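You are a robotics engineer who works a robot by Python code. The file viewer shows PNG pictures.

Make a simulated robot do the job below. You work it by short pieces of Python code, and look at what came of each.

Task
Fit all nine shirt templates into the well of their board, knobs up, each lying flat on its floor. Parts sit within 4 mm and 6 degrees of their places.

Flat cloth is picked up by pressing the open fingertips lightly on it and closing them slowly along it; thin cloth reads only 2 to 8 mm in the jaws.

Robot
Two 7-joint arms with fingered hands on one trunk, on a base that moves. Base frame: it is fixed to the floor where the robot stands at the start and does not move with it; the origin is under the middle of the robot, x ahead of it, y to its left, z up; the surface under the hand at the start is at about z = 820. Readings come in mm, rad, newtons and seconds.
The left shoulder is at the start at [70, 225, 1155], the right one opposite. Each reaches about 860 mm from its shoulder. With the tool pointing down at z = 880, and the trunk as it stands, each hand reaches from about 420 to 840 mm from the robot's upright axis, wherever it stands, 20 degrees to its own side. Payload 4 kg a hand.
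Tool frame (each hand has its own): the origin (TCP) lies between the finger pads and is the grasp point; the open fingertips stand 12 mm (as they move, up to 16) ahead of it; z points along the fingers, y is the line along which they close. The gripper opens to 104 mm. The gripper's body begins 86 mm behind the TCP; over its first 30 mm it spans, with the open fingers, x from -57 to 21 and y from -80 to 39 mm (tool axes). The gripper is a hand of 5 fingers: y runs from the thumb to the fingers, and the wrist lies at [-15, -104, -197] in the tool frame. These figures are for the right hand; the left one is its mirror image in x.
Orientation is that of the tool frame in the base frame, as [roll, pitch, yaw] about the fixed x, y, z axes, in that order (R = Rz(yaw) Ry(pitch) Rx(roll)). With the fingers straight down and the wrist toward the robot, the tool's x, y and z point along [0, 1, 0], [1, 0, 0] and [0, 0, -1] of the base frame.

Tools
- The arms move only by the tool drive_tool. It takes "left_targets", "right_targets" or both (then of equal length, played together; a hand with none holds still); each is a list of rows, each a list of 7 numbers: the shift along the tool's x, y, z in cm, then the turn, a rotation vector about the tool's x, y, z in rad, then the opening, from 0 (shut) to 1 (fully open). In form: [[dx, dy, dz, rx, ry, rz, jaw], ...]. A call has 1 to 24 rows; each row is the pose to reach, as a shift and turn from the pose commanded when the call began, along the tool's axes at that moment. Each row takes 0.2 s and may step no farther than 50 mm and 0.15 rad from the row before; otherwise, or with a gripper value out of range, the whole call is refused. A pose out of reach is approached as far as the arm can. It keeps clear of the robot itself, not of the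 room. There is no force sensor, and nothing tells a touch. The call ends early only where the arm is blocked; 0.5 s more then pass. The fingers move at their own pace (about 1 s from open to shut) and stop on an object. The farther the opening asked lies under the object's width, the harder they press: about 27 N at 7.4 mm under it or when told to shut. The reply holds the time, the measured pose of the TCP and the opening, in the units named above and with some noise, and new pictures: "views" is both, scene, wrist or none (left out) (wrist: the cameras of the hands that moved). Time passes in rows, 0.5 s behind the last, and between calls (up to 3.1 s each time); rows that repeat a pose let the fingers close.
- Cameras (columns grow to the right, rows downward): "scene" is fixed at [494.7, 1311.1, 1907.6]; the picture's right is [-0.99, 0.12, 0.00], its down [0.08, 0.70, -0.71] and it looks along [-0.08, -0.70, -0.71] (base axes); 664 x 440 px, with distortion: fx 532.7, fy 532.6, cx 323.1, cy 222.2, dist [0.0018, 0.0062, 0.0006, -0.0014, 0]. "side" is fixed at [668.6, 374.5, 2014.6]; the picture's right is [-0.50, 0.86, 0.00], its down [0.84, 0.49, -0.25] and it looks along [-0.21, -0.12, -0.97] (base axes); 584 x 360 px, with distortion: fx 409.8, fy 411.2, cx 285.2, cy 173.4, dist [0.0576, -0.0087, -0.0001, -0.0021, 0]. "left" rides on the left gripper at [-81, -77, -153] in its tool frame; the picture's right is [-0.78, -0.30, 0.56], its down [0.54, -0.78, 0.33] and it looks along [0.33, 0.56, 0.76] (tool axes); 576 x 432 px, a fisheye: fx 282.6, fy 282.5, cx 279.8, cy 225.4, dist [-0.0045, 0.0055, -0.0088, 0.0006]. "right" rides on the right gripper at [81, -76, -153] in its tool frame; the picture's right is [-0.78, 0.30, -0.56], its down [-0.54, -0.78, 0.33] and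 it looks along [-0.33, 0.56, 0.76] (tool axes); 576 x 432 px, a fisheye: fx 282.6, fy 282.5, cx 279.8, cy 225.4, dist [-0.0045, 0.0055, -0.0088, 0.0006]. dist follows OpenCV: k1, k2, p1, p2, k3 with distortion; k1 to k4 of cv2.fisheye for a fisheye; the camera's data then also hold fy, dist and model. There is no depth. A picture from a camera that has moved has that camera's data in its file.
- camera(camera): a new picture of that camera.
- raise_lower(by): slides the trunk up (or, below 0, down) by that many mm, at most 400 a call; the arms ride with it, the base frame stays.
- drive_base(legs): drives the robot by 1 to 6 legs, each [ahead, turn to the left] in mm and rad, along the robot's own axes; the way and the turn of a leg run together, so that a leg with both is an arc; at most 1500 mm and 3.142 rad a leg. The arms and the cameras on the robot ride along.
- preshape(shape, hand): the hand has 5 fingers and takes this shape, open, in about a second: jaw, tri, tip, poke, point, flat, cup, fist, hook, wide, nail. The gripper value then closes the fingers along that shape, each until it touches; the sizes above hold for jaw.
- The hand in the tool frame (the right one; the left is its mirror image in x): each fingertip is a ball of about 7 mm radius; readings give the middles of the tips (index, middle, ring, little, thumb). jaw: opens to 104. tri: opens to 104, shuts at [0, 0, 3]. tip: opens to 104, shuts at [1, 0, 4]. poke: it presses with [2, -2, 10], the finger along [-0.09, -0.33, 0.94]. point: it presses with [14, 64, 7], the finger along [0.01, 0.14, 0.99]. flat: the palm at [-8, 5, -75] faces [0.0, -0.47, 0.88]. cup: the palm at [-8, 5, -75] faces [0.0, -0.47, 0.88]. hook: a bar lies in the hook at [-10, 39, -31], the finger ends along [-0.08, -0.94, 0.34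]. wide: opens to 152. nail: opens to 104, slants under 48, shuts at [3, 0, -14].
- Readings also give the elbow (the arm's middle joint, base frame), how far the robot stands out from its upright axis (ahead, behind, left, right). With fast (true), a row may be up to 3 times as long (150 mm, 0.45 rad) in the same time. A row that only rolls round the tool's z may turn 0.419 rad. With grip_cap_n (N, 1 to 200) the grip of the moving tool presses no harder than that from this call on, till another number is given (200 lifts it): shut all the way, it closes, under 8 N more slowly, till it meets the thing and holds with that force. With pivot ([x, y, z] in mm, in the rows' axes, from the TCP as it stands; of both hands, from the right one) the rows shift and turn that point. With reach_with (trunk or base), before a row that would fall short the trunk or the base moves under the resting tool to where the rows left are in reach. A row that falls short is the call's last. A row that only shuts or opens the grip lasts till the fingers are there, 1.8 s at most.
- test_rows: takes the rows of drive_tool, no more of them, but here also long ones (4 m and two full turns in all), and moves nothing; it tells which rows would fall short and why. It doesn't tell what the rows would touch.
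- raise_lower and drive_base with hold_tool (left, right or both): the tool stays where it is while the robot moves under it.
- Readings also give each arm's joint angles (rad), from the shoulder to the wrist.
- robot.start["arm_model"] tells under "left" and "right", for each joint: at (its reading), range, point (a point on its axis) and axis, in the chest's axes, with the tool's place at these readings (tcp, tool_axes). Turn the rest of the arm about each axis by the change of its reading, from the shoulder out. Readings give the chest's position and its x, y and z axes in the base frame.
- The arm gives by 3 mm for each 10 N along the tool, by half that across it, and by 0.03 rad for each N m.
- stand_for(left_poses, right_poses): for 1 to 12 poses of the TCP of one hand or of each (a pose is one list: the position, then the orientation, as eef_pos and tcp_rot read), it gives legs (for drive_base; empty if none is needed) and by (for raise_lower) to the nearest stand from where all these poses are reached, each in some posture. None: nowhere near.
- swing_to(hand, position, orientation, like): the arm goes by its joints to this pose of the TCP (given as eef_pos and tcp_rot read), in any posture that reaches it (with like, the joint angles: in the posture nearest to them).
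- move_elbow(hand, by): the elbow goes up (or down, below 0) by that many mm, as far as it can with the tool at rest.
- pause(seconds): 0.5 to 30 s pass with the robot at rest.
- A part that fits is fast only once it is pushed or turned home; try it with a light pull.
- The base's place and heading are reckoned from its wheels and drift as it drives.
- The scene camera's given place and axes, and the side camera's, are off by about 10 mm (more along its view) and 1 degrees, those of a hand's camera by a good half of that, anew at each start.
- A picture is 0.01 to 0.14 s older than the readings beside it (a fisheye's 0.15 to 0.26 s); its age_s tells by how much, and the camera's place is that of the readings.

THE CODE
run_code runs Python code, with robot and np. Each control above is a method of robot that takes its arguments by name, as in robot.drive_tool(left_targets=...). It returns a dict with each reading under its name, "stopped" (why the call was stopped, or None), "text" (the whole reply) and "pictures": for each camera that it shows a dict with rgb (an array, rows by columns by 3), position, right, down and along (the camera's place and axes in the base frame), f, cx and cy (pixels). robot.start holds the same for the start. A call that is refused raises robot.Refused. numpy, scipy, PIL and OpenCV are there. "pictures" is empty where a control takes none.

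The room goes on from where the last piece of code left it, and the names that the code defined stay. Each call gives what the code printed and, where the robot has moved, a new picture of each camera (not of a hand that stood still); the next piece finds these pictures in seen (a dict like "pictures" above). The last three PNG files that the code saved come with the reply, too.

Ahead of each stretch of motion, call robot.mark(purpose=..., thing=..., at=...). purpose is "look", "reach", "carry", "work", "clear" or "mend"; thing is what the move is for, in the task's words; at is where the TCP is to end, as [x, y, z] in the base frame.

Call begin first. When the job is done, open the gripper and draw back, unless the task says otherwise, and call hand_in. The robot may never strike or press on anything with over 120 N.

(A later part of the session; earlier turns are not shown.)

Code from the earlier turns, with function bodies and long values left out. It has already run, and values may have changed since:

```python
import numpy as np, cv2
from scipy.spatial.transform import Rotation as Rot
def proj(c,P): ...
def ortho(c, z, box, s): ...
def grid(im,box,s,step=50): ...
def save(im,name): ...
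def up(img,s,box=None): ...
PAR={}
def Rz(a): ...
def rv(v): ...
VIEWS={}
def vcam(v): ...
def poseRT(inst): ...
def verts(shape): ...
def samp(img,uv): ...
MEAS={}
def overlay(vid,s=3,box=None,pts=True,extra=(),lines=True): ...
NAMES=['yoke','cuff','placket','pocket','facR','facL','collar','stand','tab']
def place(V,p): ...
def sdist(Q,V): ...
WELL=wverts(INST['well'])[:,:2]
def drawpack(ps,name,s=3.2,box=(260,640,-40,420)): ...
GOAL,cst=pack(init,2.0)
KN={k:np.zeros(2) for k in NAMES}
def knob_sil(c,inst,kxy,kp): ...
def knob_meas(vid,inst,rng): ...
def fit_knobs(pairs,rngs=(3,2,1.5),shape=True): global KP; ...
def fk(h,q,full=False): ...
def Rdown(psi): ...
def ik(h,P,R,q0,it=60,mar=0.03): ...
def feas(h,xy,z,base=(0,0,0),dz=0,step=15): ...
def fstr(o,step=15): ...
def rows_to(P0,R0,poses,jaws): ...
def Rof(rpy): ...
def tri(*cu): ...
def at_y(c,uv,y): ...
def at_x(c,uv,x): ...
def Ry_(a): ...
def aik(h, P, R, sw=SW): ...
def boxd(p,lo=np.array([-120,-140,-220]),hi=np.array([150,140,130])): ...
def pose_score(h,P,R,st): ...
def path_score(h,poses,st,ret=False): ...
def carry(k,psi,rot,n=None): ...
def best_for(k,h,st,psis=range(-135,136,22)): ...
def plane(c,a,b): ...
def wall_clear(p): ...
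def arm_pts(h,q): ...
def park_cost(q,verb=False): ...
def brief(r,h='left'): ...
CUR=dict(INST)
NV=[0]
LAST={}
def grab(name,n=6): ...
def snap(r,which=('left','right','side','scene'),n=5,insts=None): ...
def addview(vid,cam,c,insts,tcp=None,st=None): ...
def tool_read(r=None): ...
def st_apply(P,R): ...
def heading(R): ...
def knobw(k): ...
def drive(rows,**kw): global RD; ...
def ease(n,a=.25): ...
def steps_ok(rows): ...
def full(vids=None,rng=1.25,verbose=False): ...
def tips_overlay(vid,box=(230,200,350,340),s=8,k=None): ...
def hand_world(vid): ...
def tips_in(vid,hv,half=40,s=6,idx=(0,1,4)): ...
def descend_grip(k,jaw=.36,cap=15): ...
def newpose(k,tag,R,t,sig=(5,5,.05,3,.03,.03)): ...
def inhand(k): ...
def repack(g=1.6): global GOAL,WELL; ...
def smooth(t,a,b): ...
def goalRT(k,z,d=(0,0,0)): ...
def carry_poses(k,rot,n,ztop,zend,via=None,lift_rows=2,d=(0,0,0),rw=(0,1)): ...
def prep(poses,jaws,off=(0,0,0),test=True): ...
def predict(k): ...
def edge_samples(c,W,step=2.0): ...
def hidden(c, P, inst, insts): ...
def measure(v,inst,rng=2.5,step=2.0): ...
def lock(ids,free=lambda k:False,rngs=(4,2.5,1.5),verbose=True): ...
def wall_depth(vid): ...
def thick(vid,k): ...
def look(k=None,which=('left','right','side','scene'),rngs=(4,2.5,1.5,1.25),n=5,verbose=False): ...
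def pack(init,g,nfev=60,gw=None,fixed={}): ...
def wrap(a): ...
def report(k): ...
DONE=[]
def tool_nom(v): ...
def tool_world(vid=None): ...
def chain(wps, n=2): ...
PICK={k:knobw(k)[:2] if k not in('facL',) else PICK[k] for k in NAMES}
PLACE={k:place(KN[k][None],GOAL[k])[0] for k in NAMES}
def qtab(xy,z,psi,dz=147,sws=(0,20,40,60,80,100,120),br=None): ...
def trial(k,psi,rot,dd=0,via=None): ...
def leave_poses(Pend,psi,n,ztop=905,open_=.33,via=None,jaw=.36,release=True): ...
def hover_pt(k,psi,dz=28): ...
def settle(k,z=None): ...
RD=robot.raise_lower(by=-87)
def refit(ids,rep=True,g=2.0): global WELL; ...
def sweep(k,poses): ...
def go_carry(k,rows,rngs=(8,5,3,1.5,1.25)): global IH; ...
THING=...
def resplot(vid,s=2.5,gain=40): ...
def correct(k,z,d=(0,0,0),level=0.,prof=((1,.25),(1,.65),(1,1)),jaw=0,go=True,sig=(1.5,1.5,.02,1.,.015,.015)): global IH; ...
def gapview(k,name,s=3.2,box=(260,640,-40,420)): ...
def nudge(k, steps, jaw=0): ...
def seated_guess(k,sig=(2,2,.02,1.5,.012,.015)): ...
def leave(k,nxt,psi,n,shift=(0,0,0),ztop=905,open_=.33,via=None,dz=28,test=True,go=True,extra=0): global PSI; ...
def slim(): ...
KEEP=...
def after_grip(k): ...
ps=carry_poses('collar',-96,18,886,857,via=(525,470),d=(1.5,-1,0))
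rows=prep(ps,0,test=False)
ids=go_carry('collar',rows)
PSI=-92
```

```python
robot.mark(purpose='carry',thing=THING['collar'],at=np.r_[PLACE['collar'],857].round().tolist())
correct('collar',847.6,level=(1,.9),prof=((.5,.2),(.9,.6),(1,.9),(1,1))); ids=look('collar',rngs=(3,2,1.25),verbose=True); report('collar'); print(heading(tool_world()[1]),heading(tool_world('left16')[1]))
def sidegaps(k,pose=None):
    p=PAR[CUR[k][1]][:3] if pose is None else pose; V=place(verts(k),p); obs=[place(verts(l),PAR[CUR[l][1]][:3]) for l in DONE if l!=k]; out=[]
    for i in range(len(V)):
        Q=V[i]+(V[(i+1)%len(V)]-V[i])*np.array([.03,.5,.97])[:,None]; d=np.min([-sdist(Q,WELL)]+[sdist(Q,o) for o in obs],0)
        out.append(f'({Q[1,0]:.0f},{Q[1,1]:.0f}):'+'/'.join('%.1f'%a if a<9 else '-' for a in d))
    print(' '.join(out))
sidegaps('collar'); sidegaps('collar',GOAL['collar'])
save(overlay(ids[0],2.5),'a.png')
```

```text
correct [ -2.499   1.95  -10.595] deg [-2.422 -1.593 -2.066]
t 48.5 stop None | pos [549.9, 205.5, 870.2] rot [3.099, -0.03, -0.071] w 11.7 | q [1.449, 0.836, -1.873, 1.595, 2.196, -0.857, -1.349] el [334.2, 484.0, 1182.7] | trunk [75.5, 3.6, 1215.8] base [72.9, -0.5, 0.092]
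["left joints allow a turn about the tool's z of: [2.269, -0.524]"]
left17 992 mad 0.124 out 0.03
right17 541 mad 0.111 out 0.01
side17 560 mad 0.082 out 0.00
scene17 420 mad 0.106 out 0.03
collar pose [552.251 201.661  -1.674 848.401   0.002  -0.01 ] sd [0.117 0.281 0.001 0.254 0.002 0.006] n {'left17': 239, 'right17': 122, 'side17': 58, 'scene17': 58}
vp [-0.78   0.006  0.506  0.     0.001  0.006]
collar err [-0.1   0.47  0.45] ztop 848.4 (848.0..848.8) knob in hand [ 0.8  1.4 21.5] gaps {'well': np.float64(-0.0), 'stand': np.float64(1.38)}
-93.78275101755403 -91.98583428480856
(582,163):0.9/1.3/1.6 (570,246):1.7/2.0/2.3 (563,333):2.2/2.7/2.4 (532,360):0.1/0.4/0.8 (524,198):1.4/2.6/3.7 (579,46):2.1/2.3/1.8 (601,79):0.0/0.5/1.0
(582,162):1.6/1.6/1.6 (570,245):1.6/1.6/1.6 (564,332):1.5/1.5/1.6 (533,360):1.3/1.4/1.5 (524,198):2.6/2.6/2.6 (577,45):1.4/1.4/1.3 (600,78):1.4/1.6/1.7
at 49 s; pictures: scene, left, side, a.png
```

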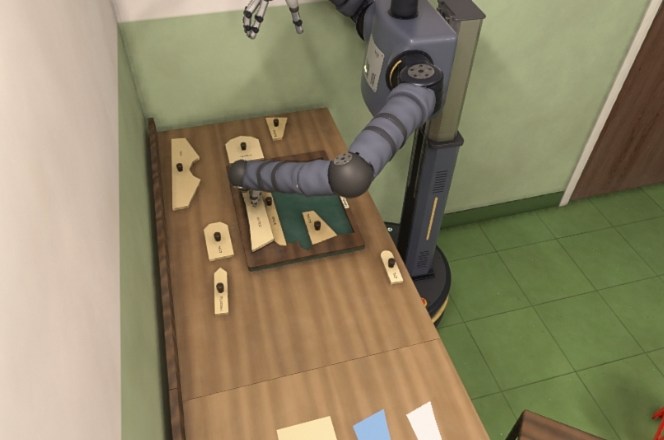

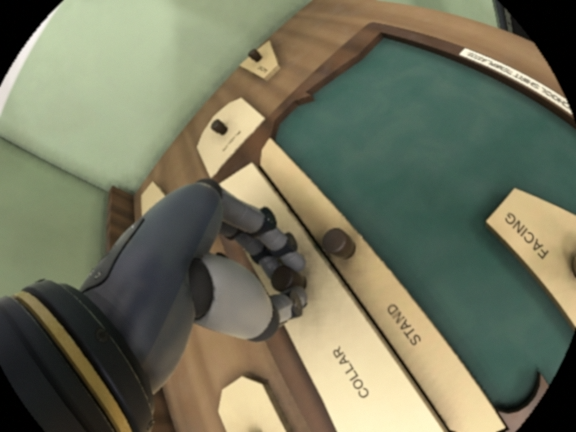

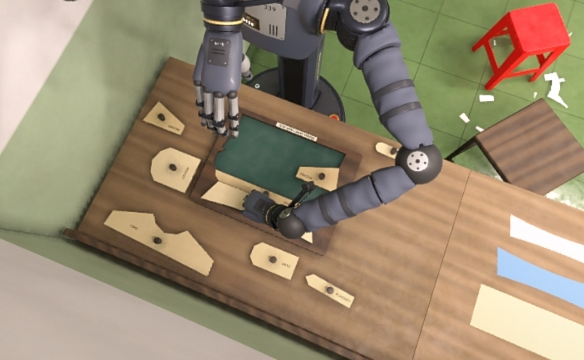

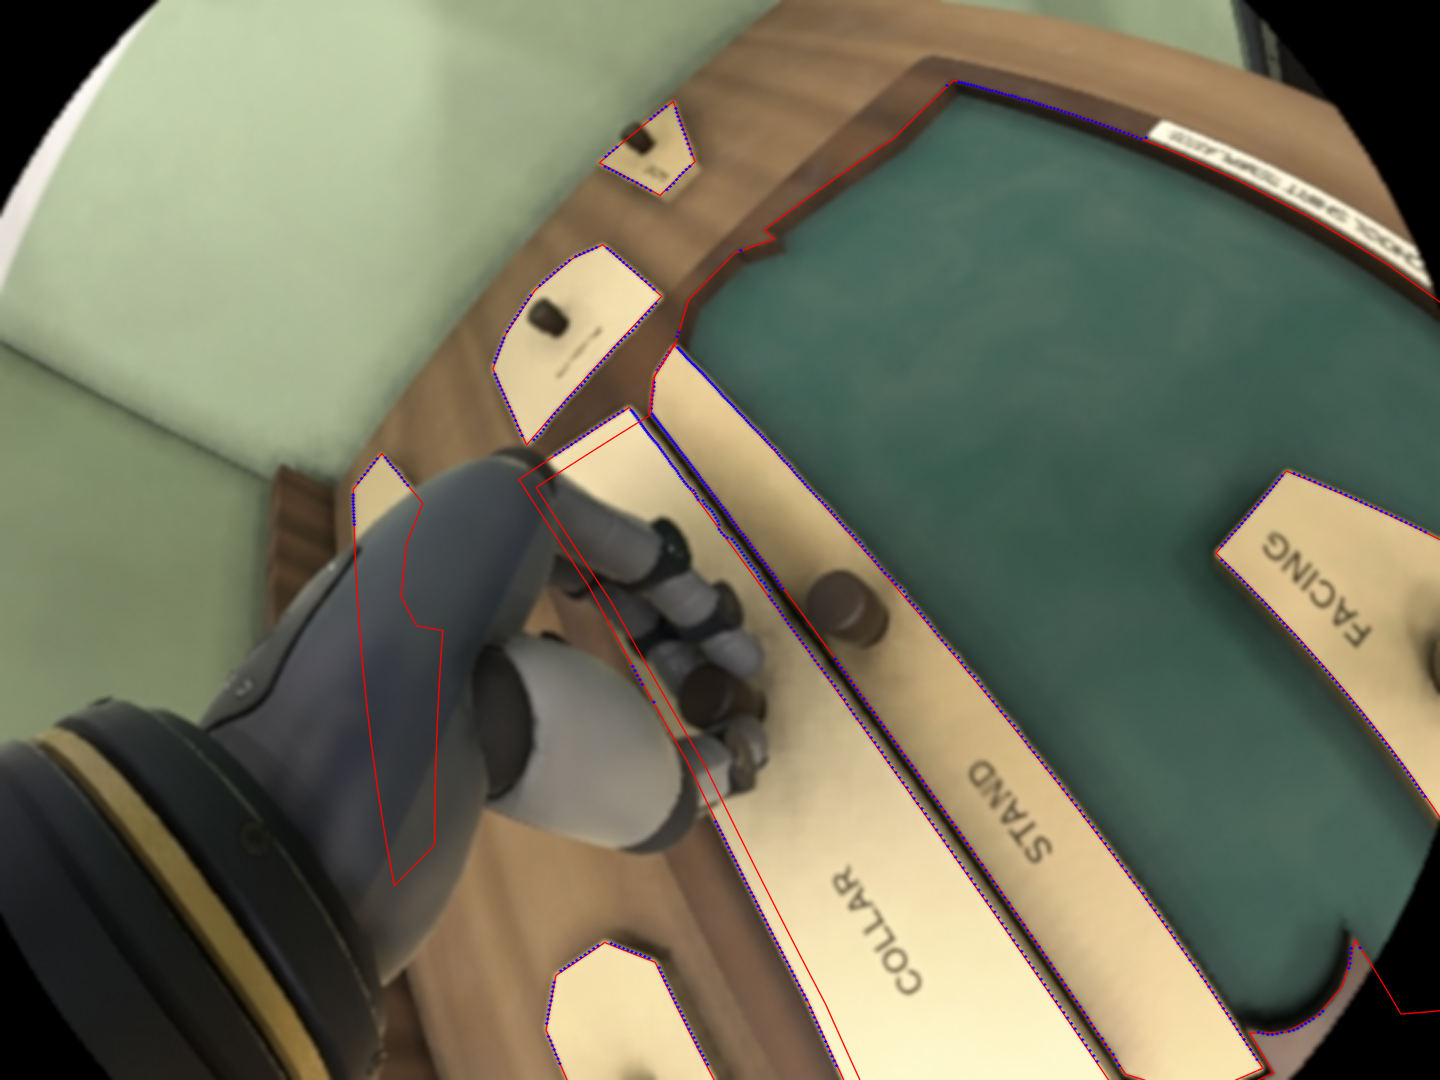

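```python
correct('collar',843.6,d=(-.3,0,0),prof=((1,.15),(1,.55),(1,1))); ids=look('collar',rngs=(2,1.25)); report('collar'); sidegaps('collar'); print(heading(tool_world()[1]),tool_world()[0])
```

```text
correct [-0.195 -0.47  -4.801] deg [-0.     0.    -0.454]
t 49.5 stop None | pos [550.0, 205.5, 866.9] rot [3.099, -0.033, -0.078] w 12.2 | q [1.44, 0.833, -1.868, 1.588, 2.194, -0.857, -1.36] el [335.1, 487.3, 1182.6] | trunk [74.0, 4.0, 1217.0] base [72.9, -0.5, 0.092]
["left joints allow a turn about the tool's z of: [2.269, -0.524]"]
collar pose [552.18  201.398  -1.706 845.924  -0.001  -0.007] sd [0.111 0.273 0.001 0.245 0.002 0.006] n {'left18': 237, 'right18': 122, 'side18': 60, 'scene18': 57}
vp [ 0.072  1.106  0.068 -0.001  0.004  0.007]
collar err [-0.18  0.21 -1.37] ztop 845.9 (845.4..846.5) knob in hand [ 0.9  1.1 21. ] gaps {'well': np.float64(-2.44), 'stand': np.float64(-0.98)}
(581,162):3.8/2.8/1.8 (571,245):1.7/0.7/-0.2 (567,332):-0.5/-1.4/-2.4 (537,361):-0.6/2.7/2.0 (524,199):5.7/2.5/-0.8 (574,45):0.9/0.0/-0.8 (597,77):1.5/4.8/4.0
-94.19461937004274 [547.505 203.62  866.824]
at 49 s; pictures: scene, side
```

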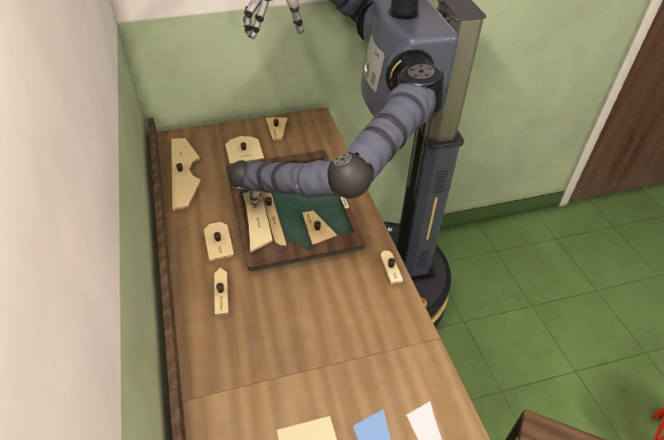

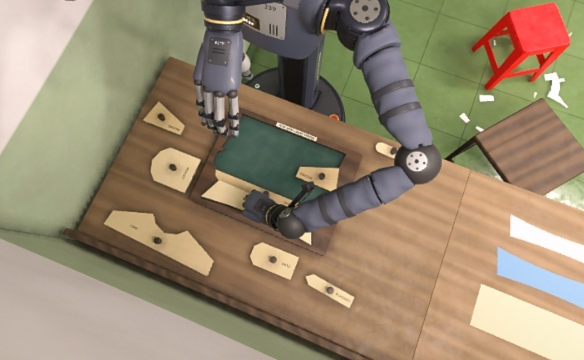

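```python
r=robot.camera(camera='left'); print({k:v for k,v in r['pictures']['left'].items() if k in('position','age_s')},VIEWS['left18']['c']['position'])
newpose('collar',NV[0]+1,*poseRT(CUR['collar'])); ids=look('collar',rngs=(3,2,1.25)); report('collar'); print(heading(tool_world()[1]),tool_world()[0])
d=np.abs(VIEWS[ids[0]]['img']-VIEWS['left18']['img']).mean(2); print(d.mean(),d.max())
save(np.concatenate([up(VIEWS[v]['img'],4,(200,140,500,432)) for v in ('left17','left18')],1),'a.png')
save(np.concatenate([up(VIEWS[v]['img'],8,(235,235,335,335)) for v in ('left17','left18')],1)*1.5,'b.png')
print(VIEWS['left17']['r']['left_fingertips'],VIEWS['left18']['r']['left_fingertips'])
```

```text
{'position': array([ 469.4,  292.9, 1012.8]), 'age_s': 0.179} [ 469.4  292.9 1012.8]
collar pose [552.112 201.412  -1.706 846.121  -0.001  -0.003] sd [0.113 0.277 0.001 0.258 0.002 0.006] n {'left19': 241, 'right19': 122, 'side19': 60, 'scene19': 57}
vp [ 0.074  1.108  0.08  -0.001  0.004  0.007]
collar err [-0.24  0.22 -1.35] ztop 846.1 (845.9..846.4) knob in hand [ 0.9  1.1 20.8] gaps {'well': np.float64(-2.31), 'stand': np.float64(-1.0)}
-94.19481211913711 [547.506 203.621 866.836]
0.55656826 2.8666637
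[[-9.6, 10.5, 4.0], [9.2, 13.2, 2.5], [26.3, -5.5, -65.8], [37.6, -6.1, -70.8], [-0.2, -13.8, 2.1]] [[-9.6, 10.5, 4.0], [9.2, 13.2, 2.5], [26.3, -5.5, -65.8], [37.6, -6.1, -70.8], [-0.2, -13.8, 2.1]]
at 49 s; pictures: b.png
```

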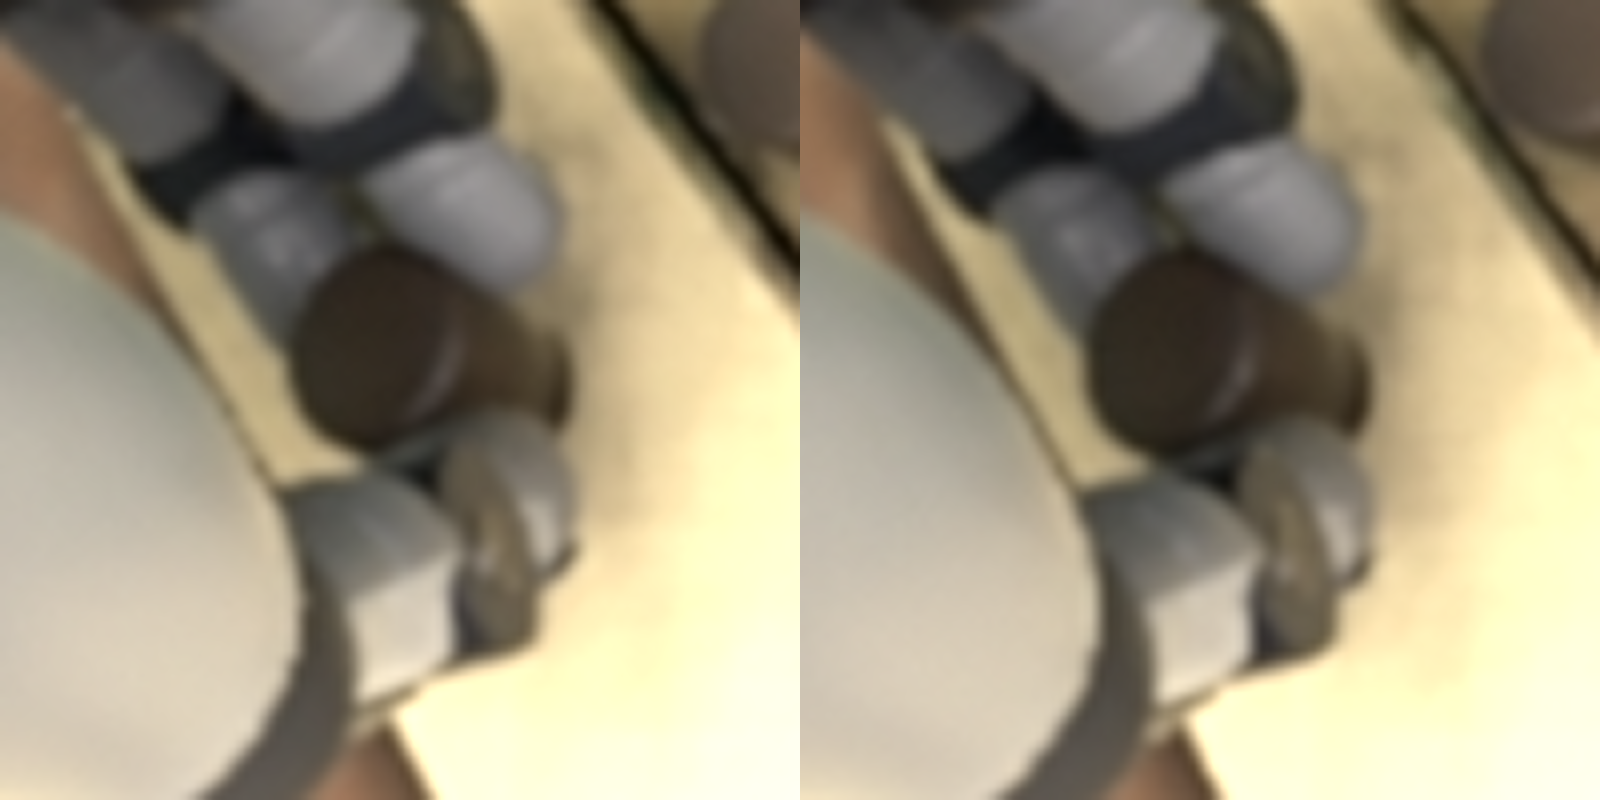

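```python
THK=9.7
robot.mark(purpose='mend',thing=THING['collar'],at=np.r_[PLACE['collar'],868].round().tolist())
IH=inhand('collar'); nudge('collar',[(0,0,2.5,0),(0,0,3.4,.4),(0,-.1,3.4,1.0),(0,-.2,3.2,1.2)])
g=GOAL['collar']; newpose('collar',NV[0]+1,Rz(g[2]),np.r_[g[:2],847.5],(2,2,.03,1.5,.015,.015))
ids=look('collar',rngs=(6,3,2,1.25)); report('collar'); sidegaps('collar'); print(heading(tool_world()[1]),tool_world()[0])
def yaw_in_hand(k,vid):
    inst=[i for i in VIEWS[vid]['insts'] if i[0]==k][0]; P,R=tool_world(vid); M=R.T@poseRT(inst)[0]; return np.degrees(np.arctan2(M[1,0],M[0,0])).round(2),M[:2,2].round(3)
for v in ('left15','left16','left17','left18',ids[0]): print(v,yaw_in_hand('collar',v))
```

```text
t 50.4 stop None | pos [549.1, 204.4, 868.0] rot [3.1, -0.033, -0.061] w 12.2 | q [1.443, 0.838, -1.871, 1.602, 2.183, -0.845, -1.333] el [334.2, 487.7, 1181.2] | trunk [74.6, 3.5, 1216.4] base [72.9, -0.5, 0.092]
["left joints allow a turn about the tool's z of: [2.269, -0.524]"]
collar pose [551.239 200.88   -1.707 846.343  -0.002  -0.007] sd [0.116 0.281 0.001 0.247 0.002 0.006] n {'left20': 240, 'right20': 121, 'side20': 60, 'scene20': 59}
vp [-0.033 -0.245 -0.165 -0.     0.    -0.002]
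collar err [-1.12 -0.31 -1.43] ztop 846.3 (845.7..847.1) knob in hand [ 1.1  1.2 21.1] gaps {'well': np.float64(-1.68), 'stand': np.float64(-2.13)}
(580,161):4.9/3.8/2.8 (570,245):2.6/1.7/0.7 (567,331):0.4/-0.6/-1.6 (536,360):0.2/2.7/2.0 (523,199):4.9/1.5/-1.9 (572,44):-0.2/-0.8/-1.6 (596,77):0.6/6.0/5.2
-93.67176544849738 [546.348 203.122 867.327]
left15 (np.float64(94.38), array([ 0.007, -0.001]))
left16 (np.float64(92.37), array([0.032, 0.043]))
left17 (np.float64(92.23), array([0.019, 0.045]))
left18 (np.float64(93.64), array([0.023, 0.042]))
left20 (np.float64(94.22), array([0.022, 0.04 ]))
at 50 s; pictures: scene, side
```

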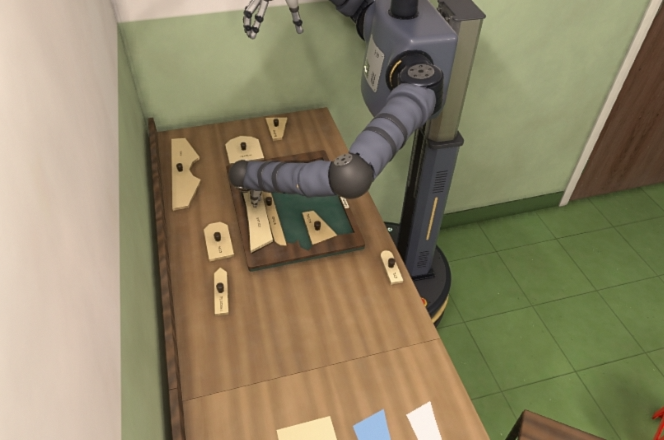

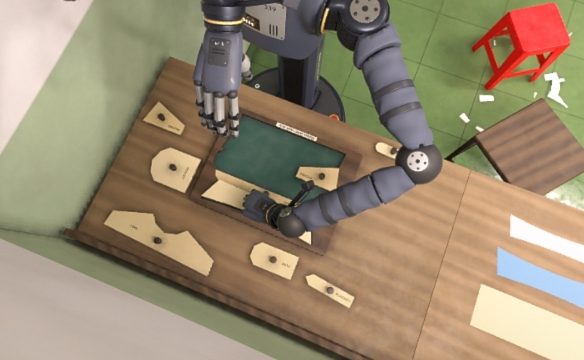

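```python
nudge('collar',[(0,0,2.6,0),(.2,0,3.2,.3),(.5,.2,3.2,.7),(.7,.3,3.0,1.0),(.8,.3,2.2,1.15),(.8,.3,1.4,1.2)])
g=GOAL['collar']; newpose('collar',NV[0]+1,Rz(g[2]),np.r_[g[:2],848],(2,2,.03,1.5,.015,.015))
ids=look('collar',rngs=(6,3,2,1.25)); report('collar'); sidegaps('collar'); print(heading(tool_world()[1]),tool_world()[0],yaw_in_hand('collar',ids[0]))
```

```text
t 51.9 stop None | pos [551.4, 203.0, 869.3] rot [3.103, -0.029, -0.038] w 11.5 | q [1.447, 0.84, -1.871, 1.607, 2.176, -0.831, -1.306] el [333.8, 487.2, 1181.8] | trunk [74.8, 3.7, 1216.4] base [72.9, -0.5, 0.092]
["left joints allow a turn about the tool's z of: [2.269, -0.524]"]
collar pose [553.101 200.68   -1.665 848.006  -0.022  -0.017] sd [0.117 0.283 0.001 0.249 0.002 0.006] n {'left21': 239, 'right21': 124, 'side21': 58, 'scene21': 63}
vp [-0.542  1.803  0.488  0.001  0.003 -0.001]
collar err [ 0.75 -0.51  0.97] ztop 848.0 (844.1..852.6) knob in hand [ 1.1  1.9 21.2] gaps {'well': np.float64(-2.15), 'stand': np.float64(0.77)}
(583,162):-0.4/0.2/0.9 (570,245):1.0/1.6/2.3 (563,332):2.2/3.0/2.9 (531,359):0.5/1.1/1.8 (525,197):0.9/3.3/5.6 (581,45):1.7/2.2/-0.3 (603,78):-2.1/-1.2/-0.4
-92.23889886896615 [548.239 203.494 869.002] (np.float64(93.22), array([0.01 , 0.019]))
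at 52 s; pictures: scene, side
```

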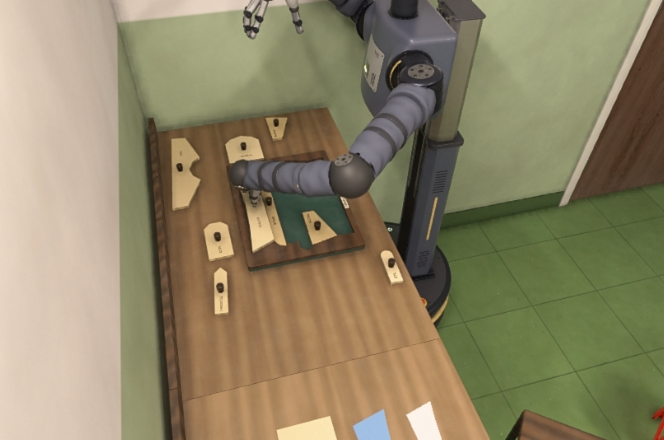

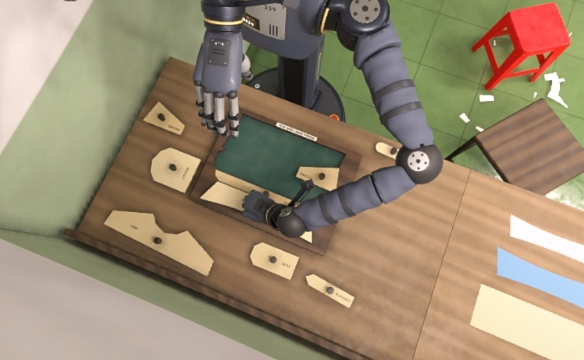

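```python
nudge('collar',[(0,0,-2.2,0),(-.6,.15,-3.4,-.35),(-1.25,.3,-4.4,-.7),(-1.25,.3,-6.5,-.75),(-1.25,.3,-9.5,-.75),(-1.25,.3,-12,-.75)])
seated_guess('collar'); ids=look('collar',rngs=(5,3,2,1.25)); report('collar'); sidegaps('collar'); print(heading(tool_world()[1]),tool_world()[0],yaw_in_hand('collar',ids[0]))
save(overlay(ids[0],2.5,lines=False),'a.png'); save(overlay(ids[3],8,(220,150,340,270),lines=False,pts=False),'b.png')
```

```text
t 53.5 stop None | pos [549.3, 204.7, 857.8] rot [3.101, -0.028, -0.049] w 11.4 | q [1.45, 0.831, -1.901, 1.597, 2.199, -0.819, -1.339] el [336.0, 485.7, 1178.8] | trunk [74.4, 4.0, 1212.9] base [72.9, -0.5, 0.092]
["left joints allow a turn about the tool's z of: [2.269, -0.524]"]
collar pose [551.076 201.256  -1.677 836.414   0.      0.005] sd [0.137 0.296 0.001 0.249 0.002 0.008] n {'left22': 240, 'right22': 111, 'side22': 58, 'scene22': 57}
vp [-0.992  1.372  0.316  0.001  0.003 -0.001]
collar err [-1.28  0.06  0.31] ztop 836.4 (836.0..836.7) knob in hand [ 0.8  1.6 21.1] gaps {'well': np.float64(0.03), 'stand': np.float64(0.53)}
(581,163):2.4/2.6/2.8 (568,246):2.9/3.1/3.3 (562,332):3.2/3.5/2.4 (531,360):0.0/0.3/0.6 (523,198):0.6/1.3/2.1 (577,45):1.4/1.5/1.6 (600,78):1.7/2.1/2.5
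-92.76492487737495 [546.547 203.734 857.376] (np.float64(93.38), array([0.031, 0.04 ]))
at 53 s; pictures: scene, left, side, a.png, b.png
```

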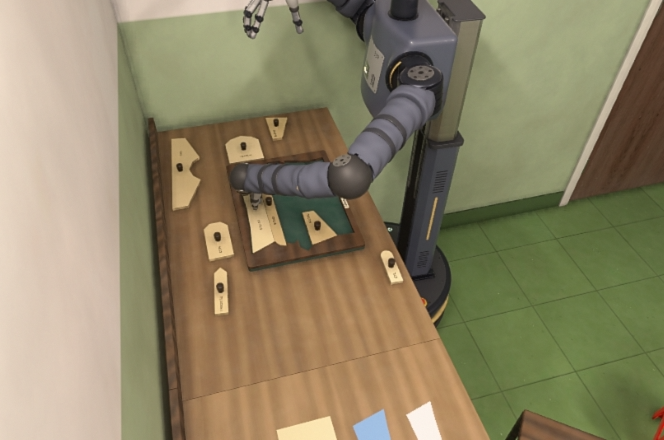

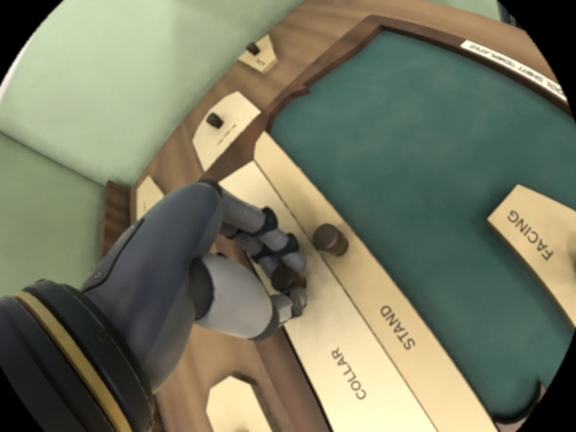

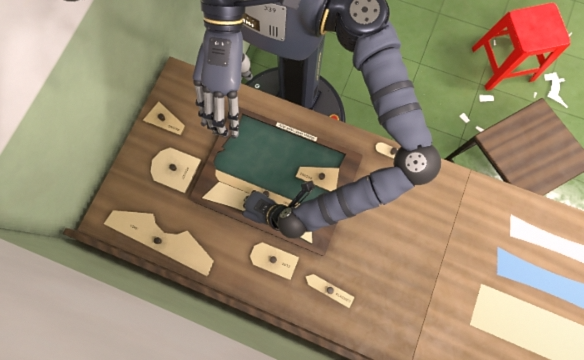

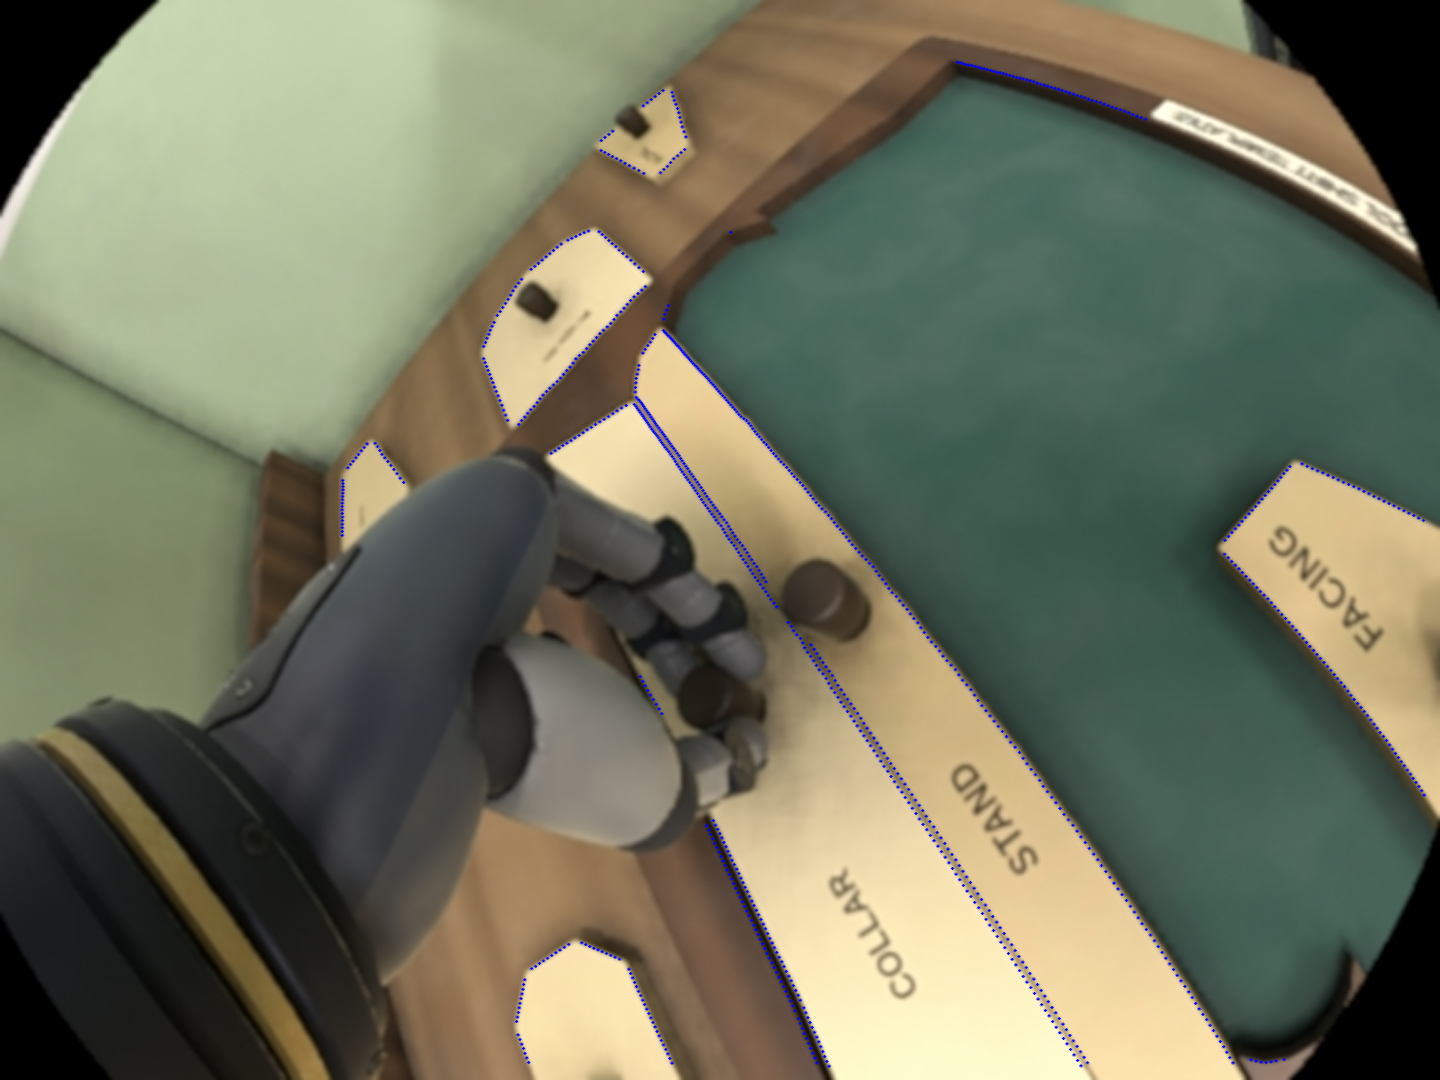

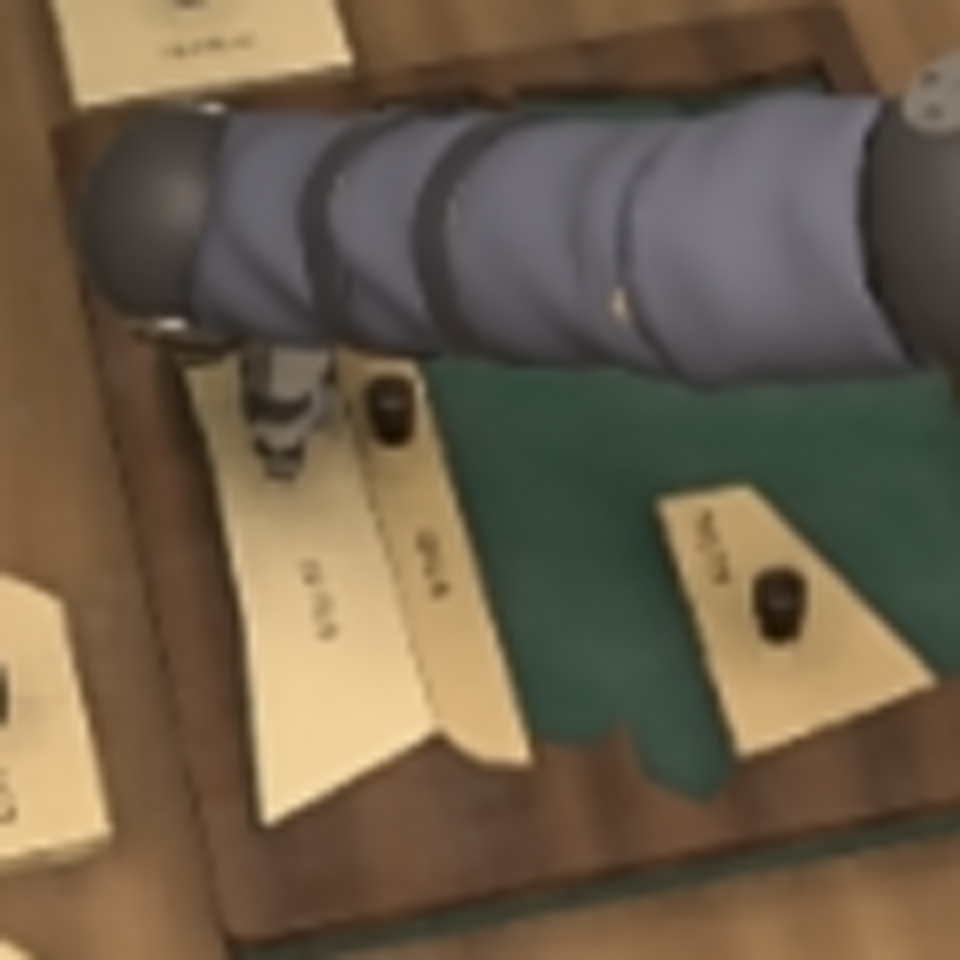

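```python
def vc(v): c=vcam(VIEWS[v]); c['rgb']=VIEWS[v]['img']; return c
box=(740,880,-200,400)
save(np.concatenate([grid(ortho(vc(v),814.4,box,2.5),box,2.5,20) for v in ('right0','left9','side14')],0),'a.png')
# finger profile: scene view of the hover at heading 0, on the hand's own y-z plane
P,R=tool_world('left3'); ims=[]
for vid,hv,xo in [('scene3','left3',9),('scene14','left14',9),('scene15','left15',9)]:
    P,R=tool_world(hv); ys=np.arange(-70,80,.25); zs=np.arange(-110,30,.25); Y,Zt=np.meshgrid(ys,zs); Q=np.stack([np.full_like(Y,xo),Y,Zt],-1)@R.T+P
    im=np.clip(samp(VIEWS[vid]['img'],proj(vc(vid),Q)),0,255).astype(np.uint8).copy()
    for y in range(-60,80,10):
        for z in range(-100,30,10): cv2.circle(im,((y+70)*4,(z+110)*4),2 if y%50 or z%50 else 4,(255,255,0),-1)
    ims.append(im)
save(np.concatenate(ims,1),'b.png')
```

```text
at 53 s; pictures: a.png, b.png
```

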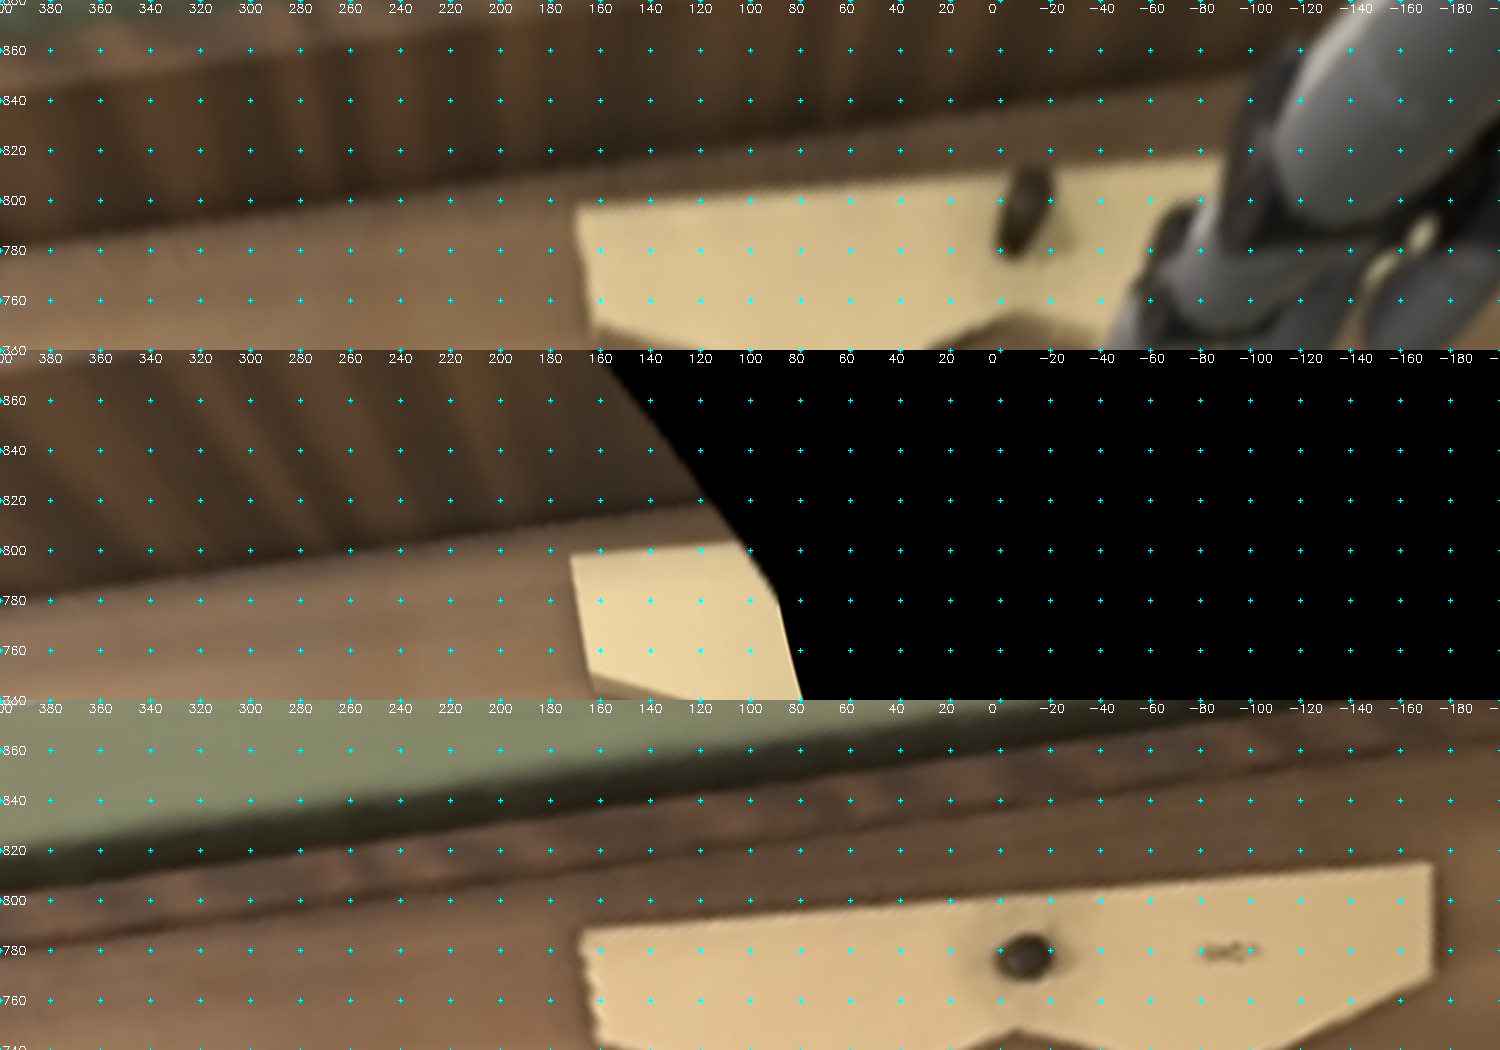

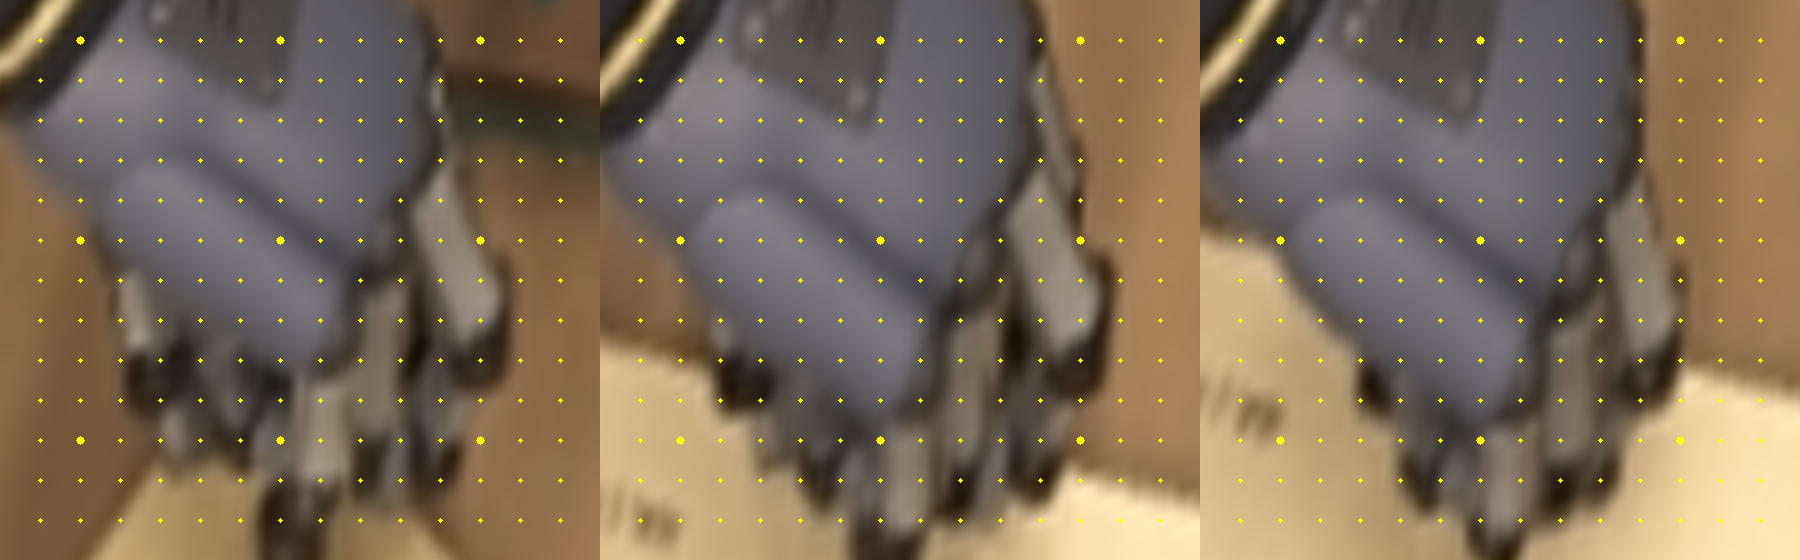

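```python
def leave_poses(Pend,psi,n,ztop=905,open_=.33,via=None,jaw=.36,release=True):
    P,R=tool_world(); h0=heading(R)+360*round((PSI-heading(R))/360); Rv=Rdown(np.radians(h0)); w=Rot.from_matrix(R@Rv.T).as_rotvec()
    ps=[(P,R)] if release else []; ps+=[(P+[0,0,10],R),(P+[0,0,30],rv(w*.5)@Rv)]; js=[open_]*len(ps)
    via=(P[:2]+Pend[:2])/2 if via is None else np.array(via,float); z0=P[2]+30
    for i,s in enumerate(ease(n,.2)):
        xy=(1-s)**2*P[:2]+2*s*(1-s)*via+s*s*Pend[:2]; u=(i+1)/n
        z=z0+(ztop-z0)*smooth(u,-.1,.3)+(Pend[2]-ztop)*smooth(u,.65,1)
        ps.append((np.r_[xy,z],Rdown(np.radians(h0+(psi-h0)*s)))); js.append(JAW)
    return ps,js
JAW=.30; PSI=-92
PICK['yoke']=knobw('yoke')[:2]; PLACE={k:place(KN[k][None],GOAL[k])[0] for k in NAMES}
for psi in (0,10,20,30): print(psi,trial('yoke',psi,-177,0,via=(560,120)))
for psi in (10,20,30): qtab(PICK['yoke'],845,psi,60,(60,90),0); qtab(PLACE['yoke'],857,psi-177,60,(60,90,120),0)
```

```text
0 every row is in reach
10 every row is in reach
20 every row is in reach
30 left hand would fall short: row 5 (row 5: the arm would meet the robot's body; short by 7.0 mm and 0.0 rad; )
 psi 10 br 0 sw 60 [ 1.14 -0.2  -1.24  0.63  0.44 -1.07  1.04] m 0.20
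 psi 10 br 0 sw 90 [ 1.3  -0.18 -1.71  0.63  0.86 -0.97  1.19] m 0.22
 psi -167 br 0 sw 60 [ 0.65  0.68 -1.06  2.09  1.56 -1.88 -1.67] m 0.12
 psi -167 br 0 sw 90 [ 1.23  0.75 -1.73  2.09  1.8  -1.42 -1.72] m 0.42
 psi -167 br 0 sw 120 [ 1.72  0.55 -2.33  2.09  2.11 -0.99 -1.91] m 0.24
 psi 20 br 0 sw 60 [ 1.16 -0.28 -1.24  0.49  0.4  -1.12  1.19] m 0.12
 psi 20 br 0 sw 90 [ 1.29 -0.27 -1.72  0.49  0.85 -1.05  1.31] m 0.13
 psi -157 br 0 sw 60 [ 0.6   0.72 -1.    2.11  1.56 -1.81 -1.57] m 0.20
 psi -157 br 0 sw 90 [ 1.2   0.81 -1.71  2.11  1.8  -1.35 -1.62] m 0.40
 psi -157 br 0 sw 120 [ 1.73  0.61 -2.35  2.11  2.12 -0.91 -1.82] m 0.22
 psi 30 out
 psi -147 br 0 sw 60 [ 0.54  0.76 -0.93  2.13  1.55 -1.73 -1.47] m 0.27
 psi -147 br 0 sw 90 [ 1.17  0.88 -1.68  2.13  1.79 -1.27 -1.51] m 0.38
 psi -147 br 0 sw 120 [ 1.74  0.68 -2.37  2.13  2.12 -0.83 -1.71] m 0.20
at 53 s; pictures: scene, side
```

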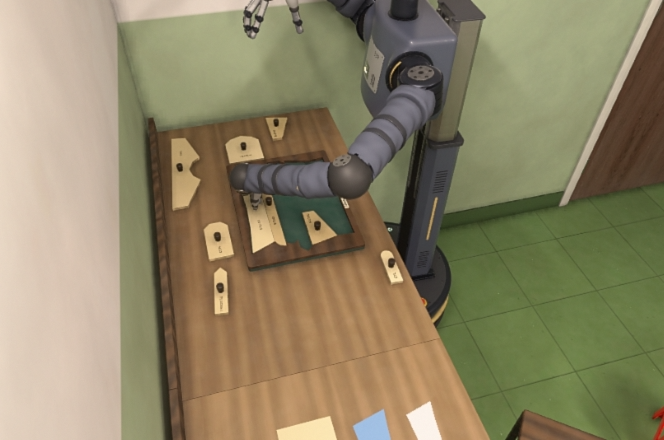

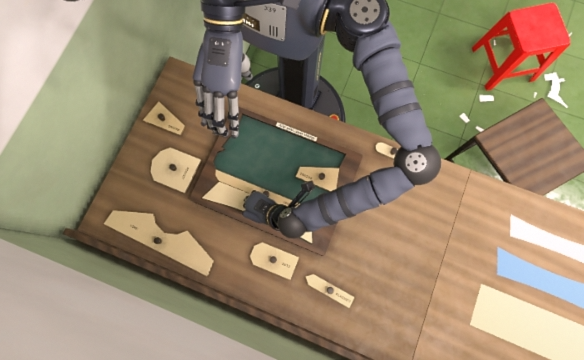

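```python
try:
    leave('collar','yoke',10,11,shift=(.8,-.2,0),via=(640,70),dz=30)
except robot.Refused as e:
    print('refused',e); leave('collar','yoke',10,15,shift=(.8,-.2,0),via=(640,70),dz=30)
ids=look('collar'); report('collar')
P,R=tool_world(); print('knob',R.T@(knobw('yoke')-P),heading(R))
save(overlay(ids[0],2.5),'a.png')
```

```text
15 (np.float64(33.9), np.float64(0.191))
every row is in reach
refused row 6 steps farther than a row can; nothing moved
19 (np.float64(24.8), np.float64(0.14))
every row is in reach
t 58.5 stop None | pos [777.7, -3.1, 876.9] rot [3.139, 0.001, 1.742] w 31.4 | q [1.431, -0.166, -1.904, 0.71, 1.07, -0.96, 1.253] el [449.7, 189.6, 1164.2] | trunk [74.6, 4.2, 1215.4] base [72.9, -0.5, 0.092]
["left joints allow a turn about the tool's z of: [1.047, -0.349]"]
collar pose [550.845 201.445  -1.678  -0.      0.      0.   ] sd [0.128 0.245 0.001 0.001 0.    0.   ] n {'right23': 65, 'side23': 120, 'scene23': 94}
vp [-0.093  0.047  0.188 -0.004 -0.    -0.002]
collar err [-1.51  0.25  0.23] ztop -0.0 (836.3..836.3) knob in hand [ 240.2 -189.7   37.7] gaps {'well': np.float64(-0.13), 'stand': np.float64(0.52)}
knob [ 1.44  -0.38  51.799] 9.754849512296856
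at 58 s; pictures: scene, left, side, a.png
```

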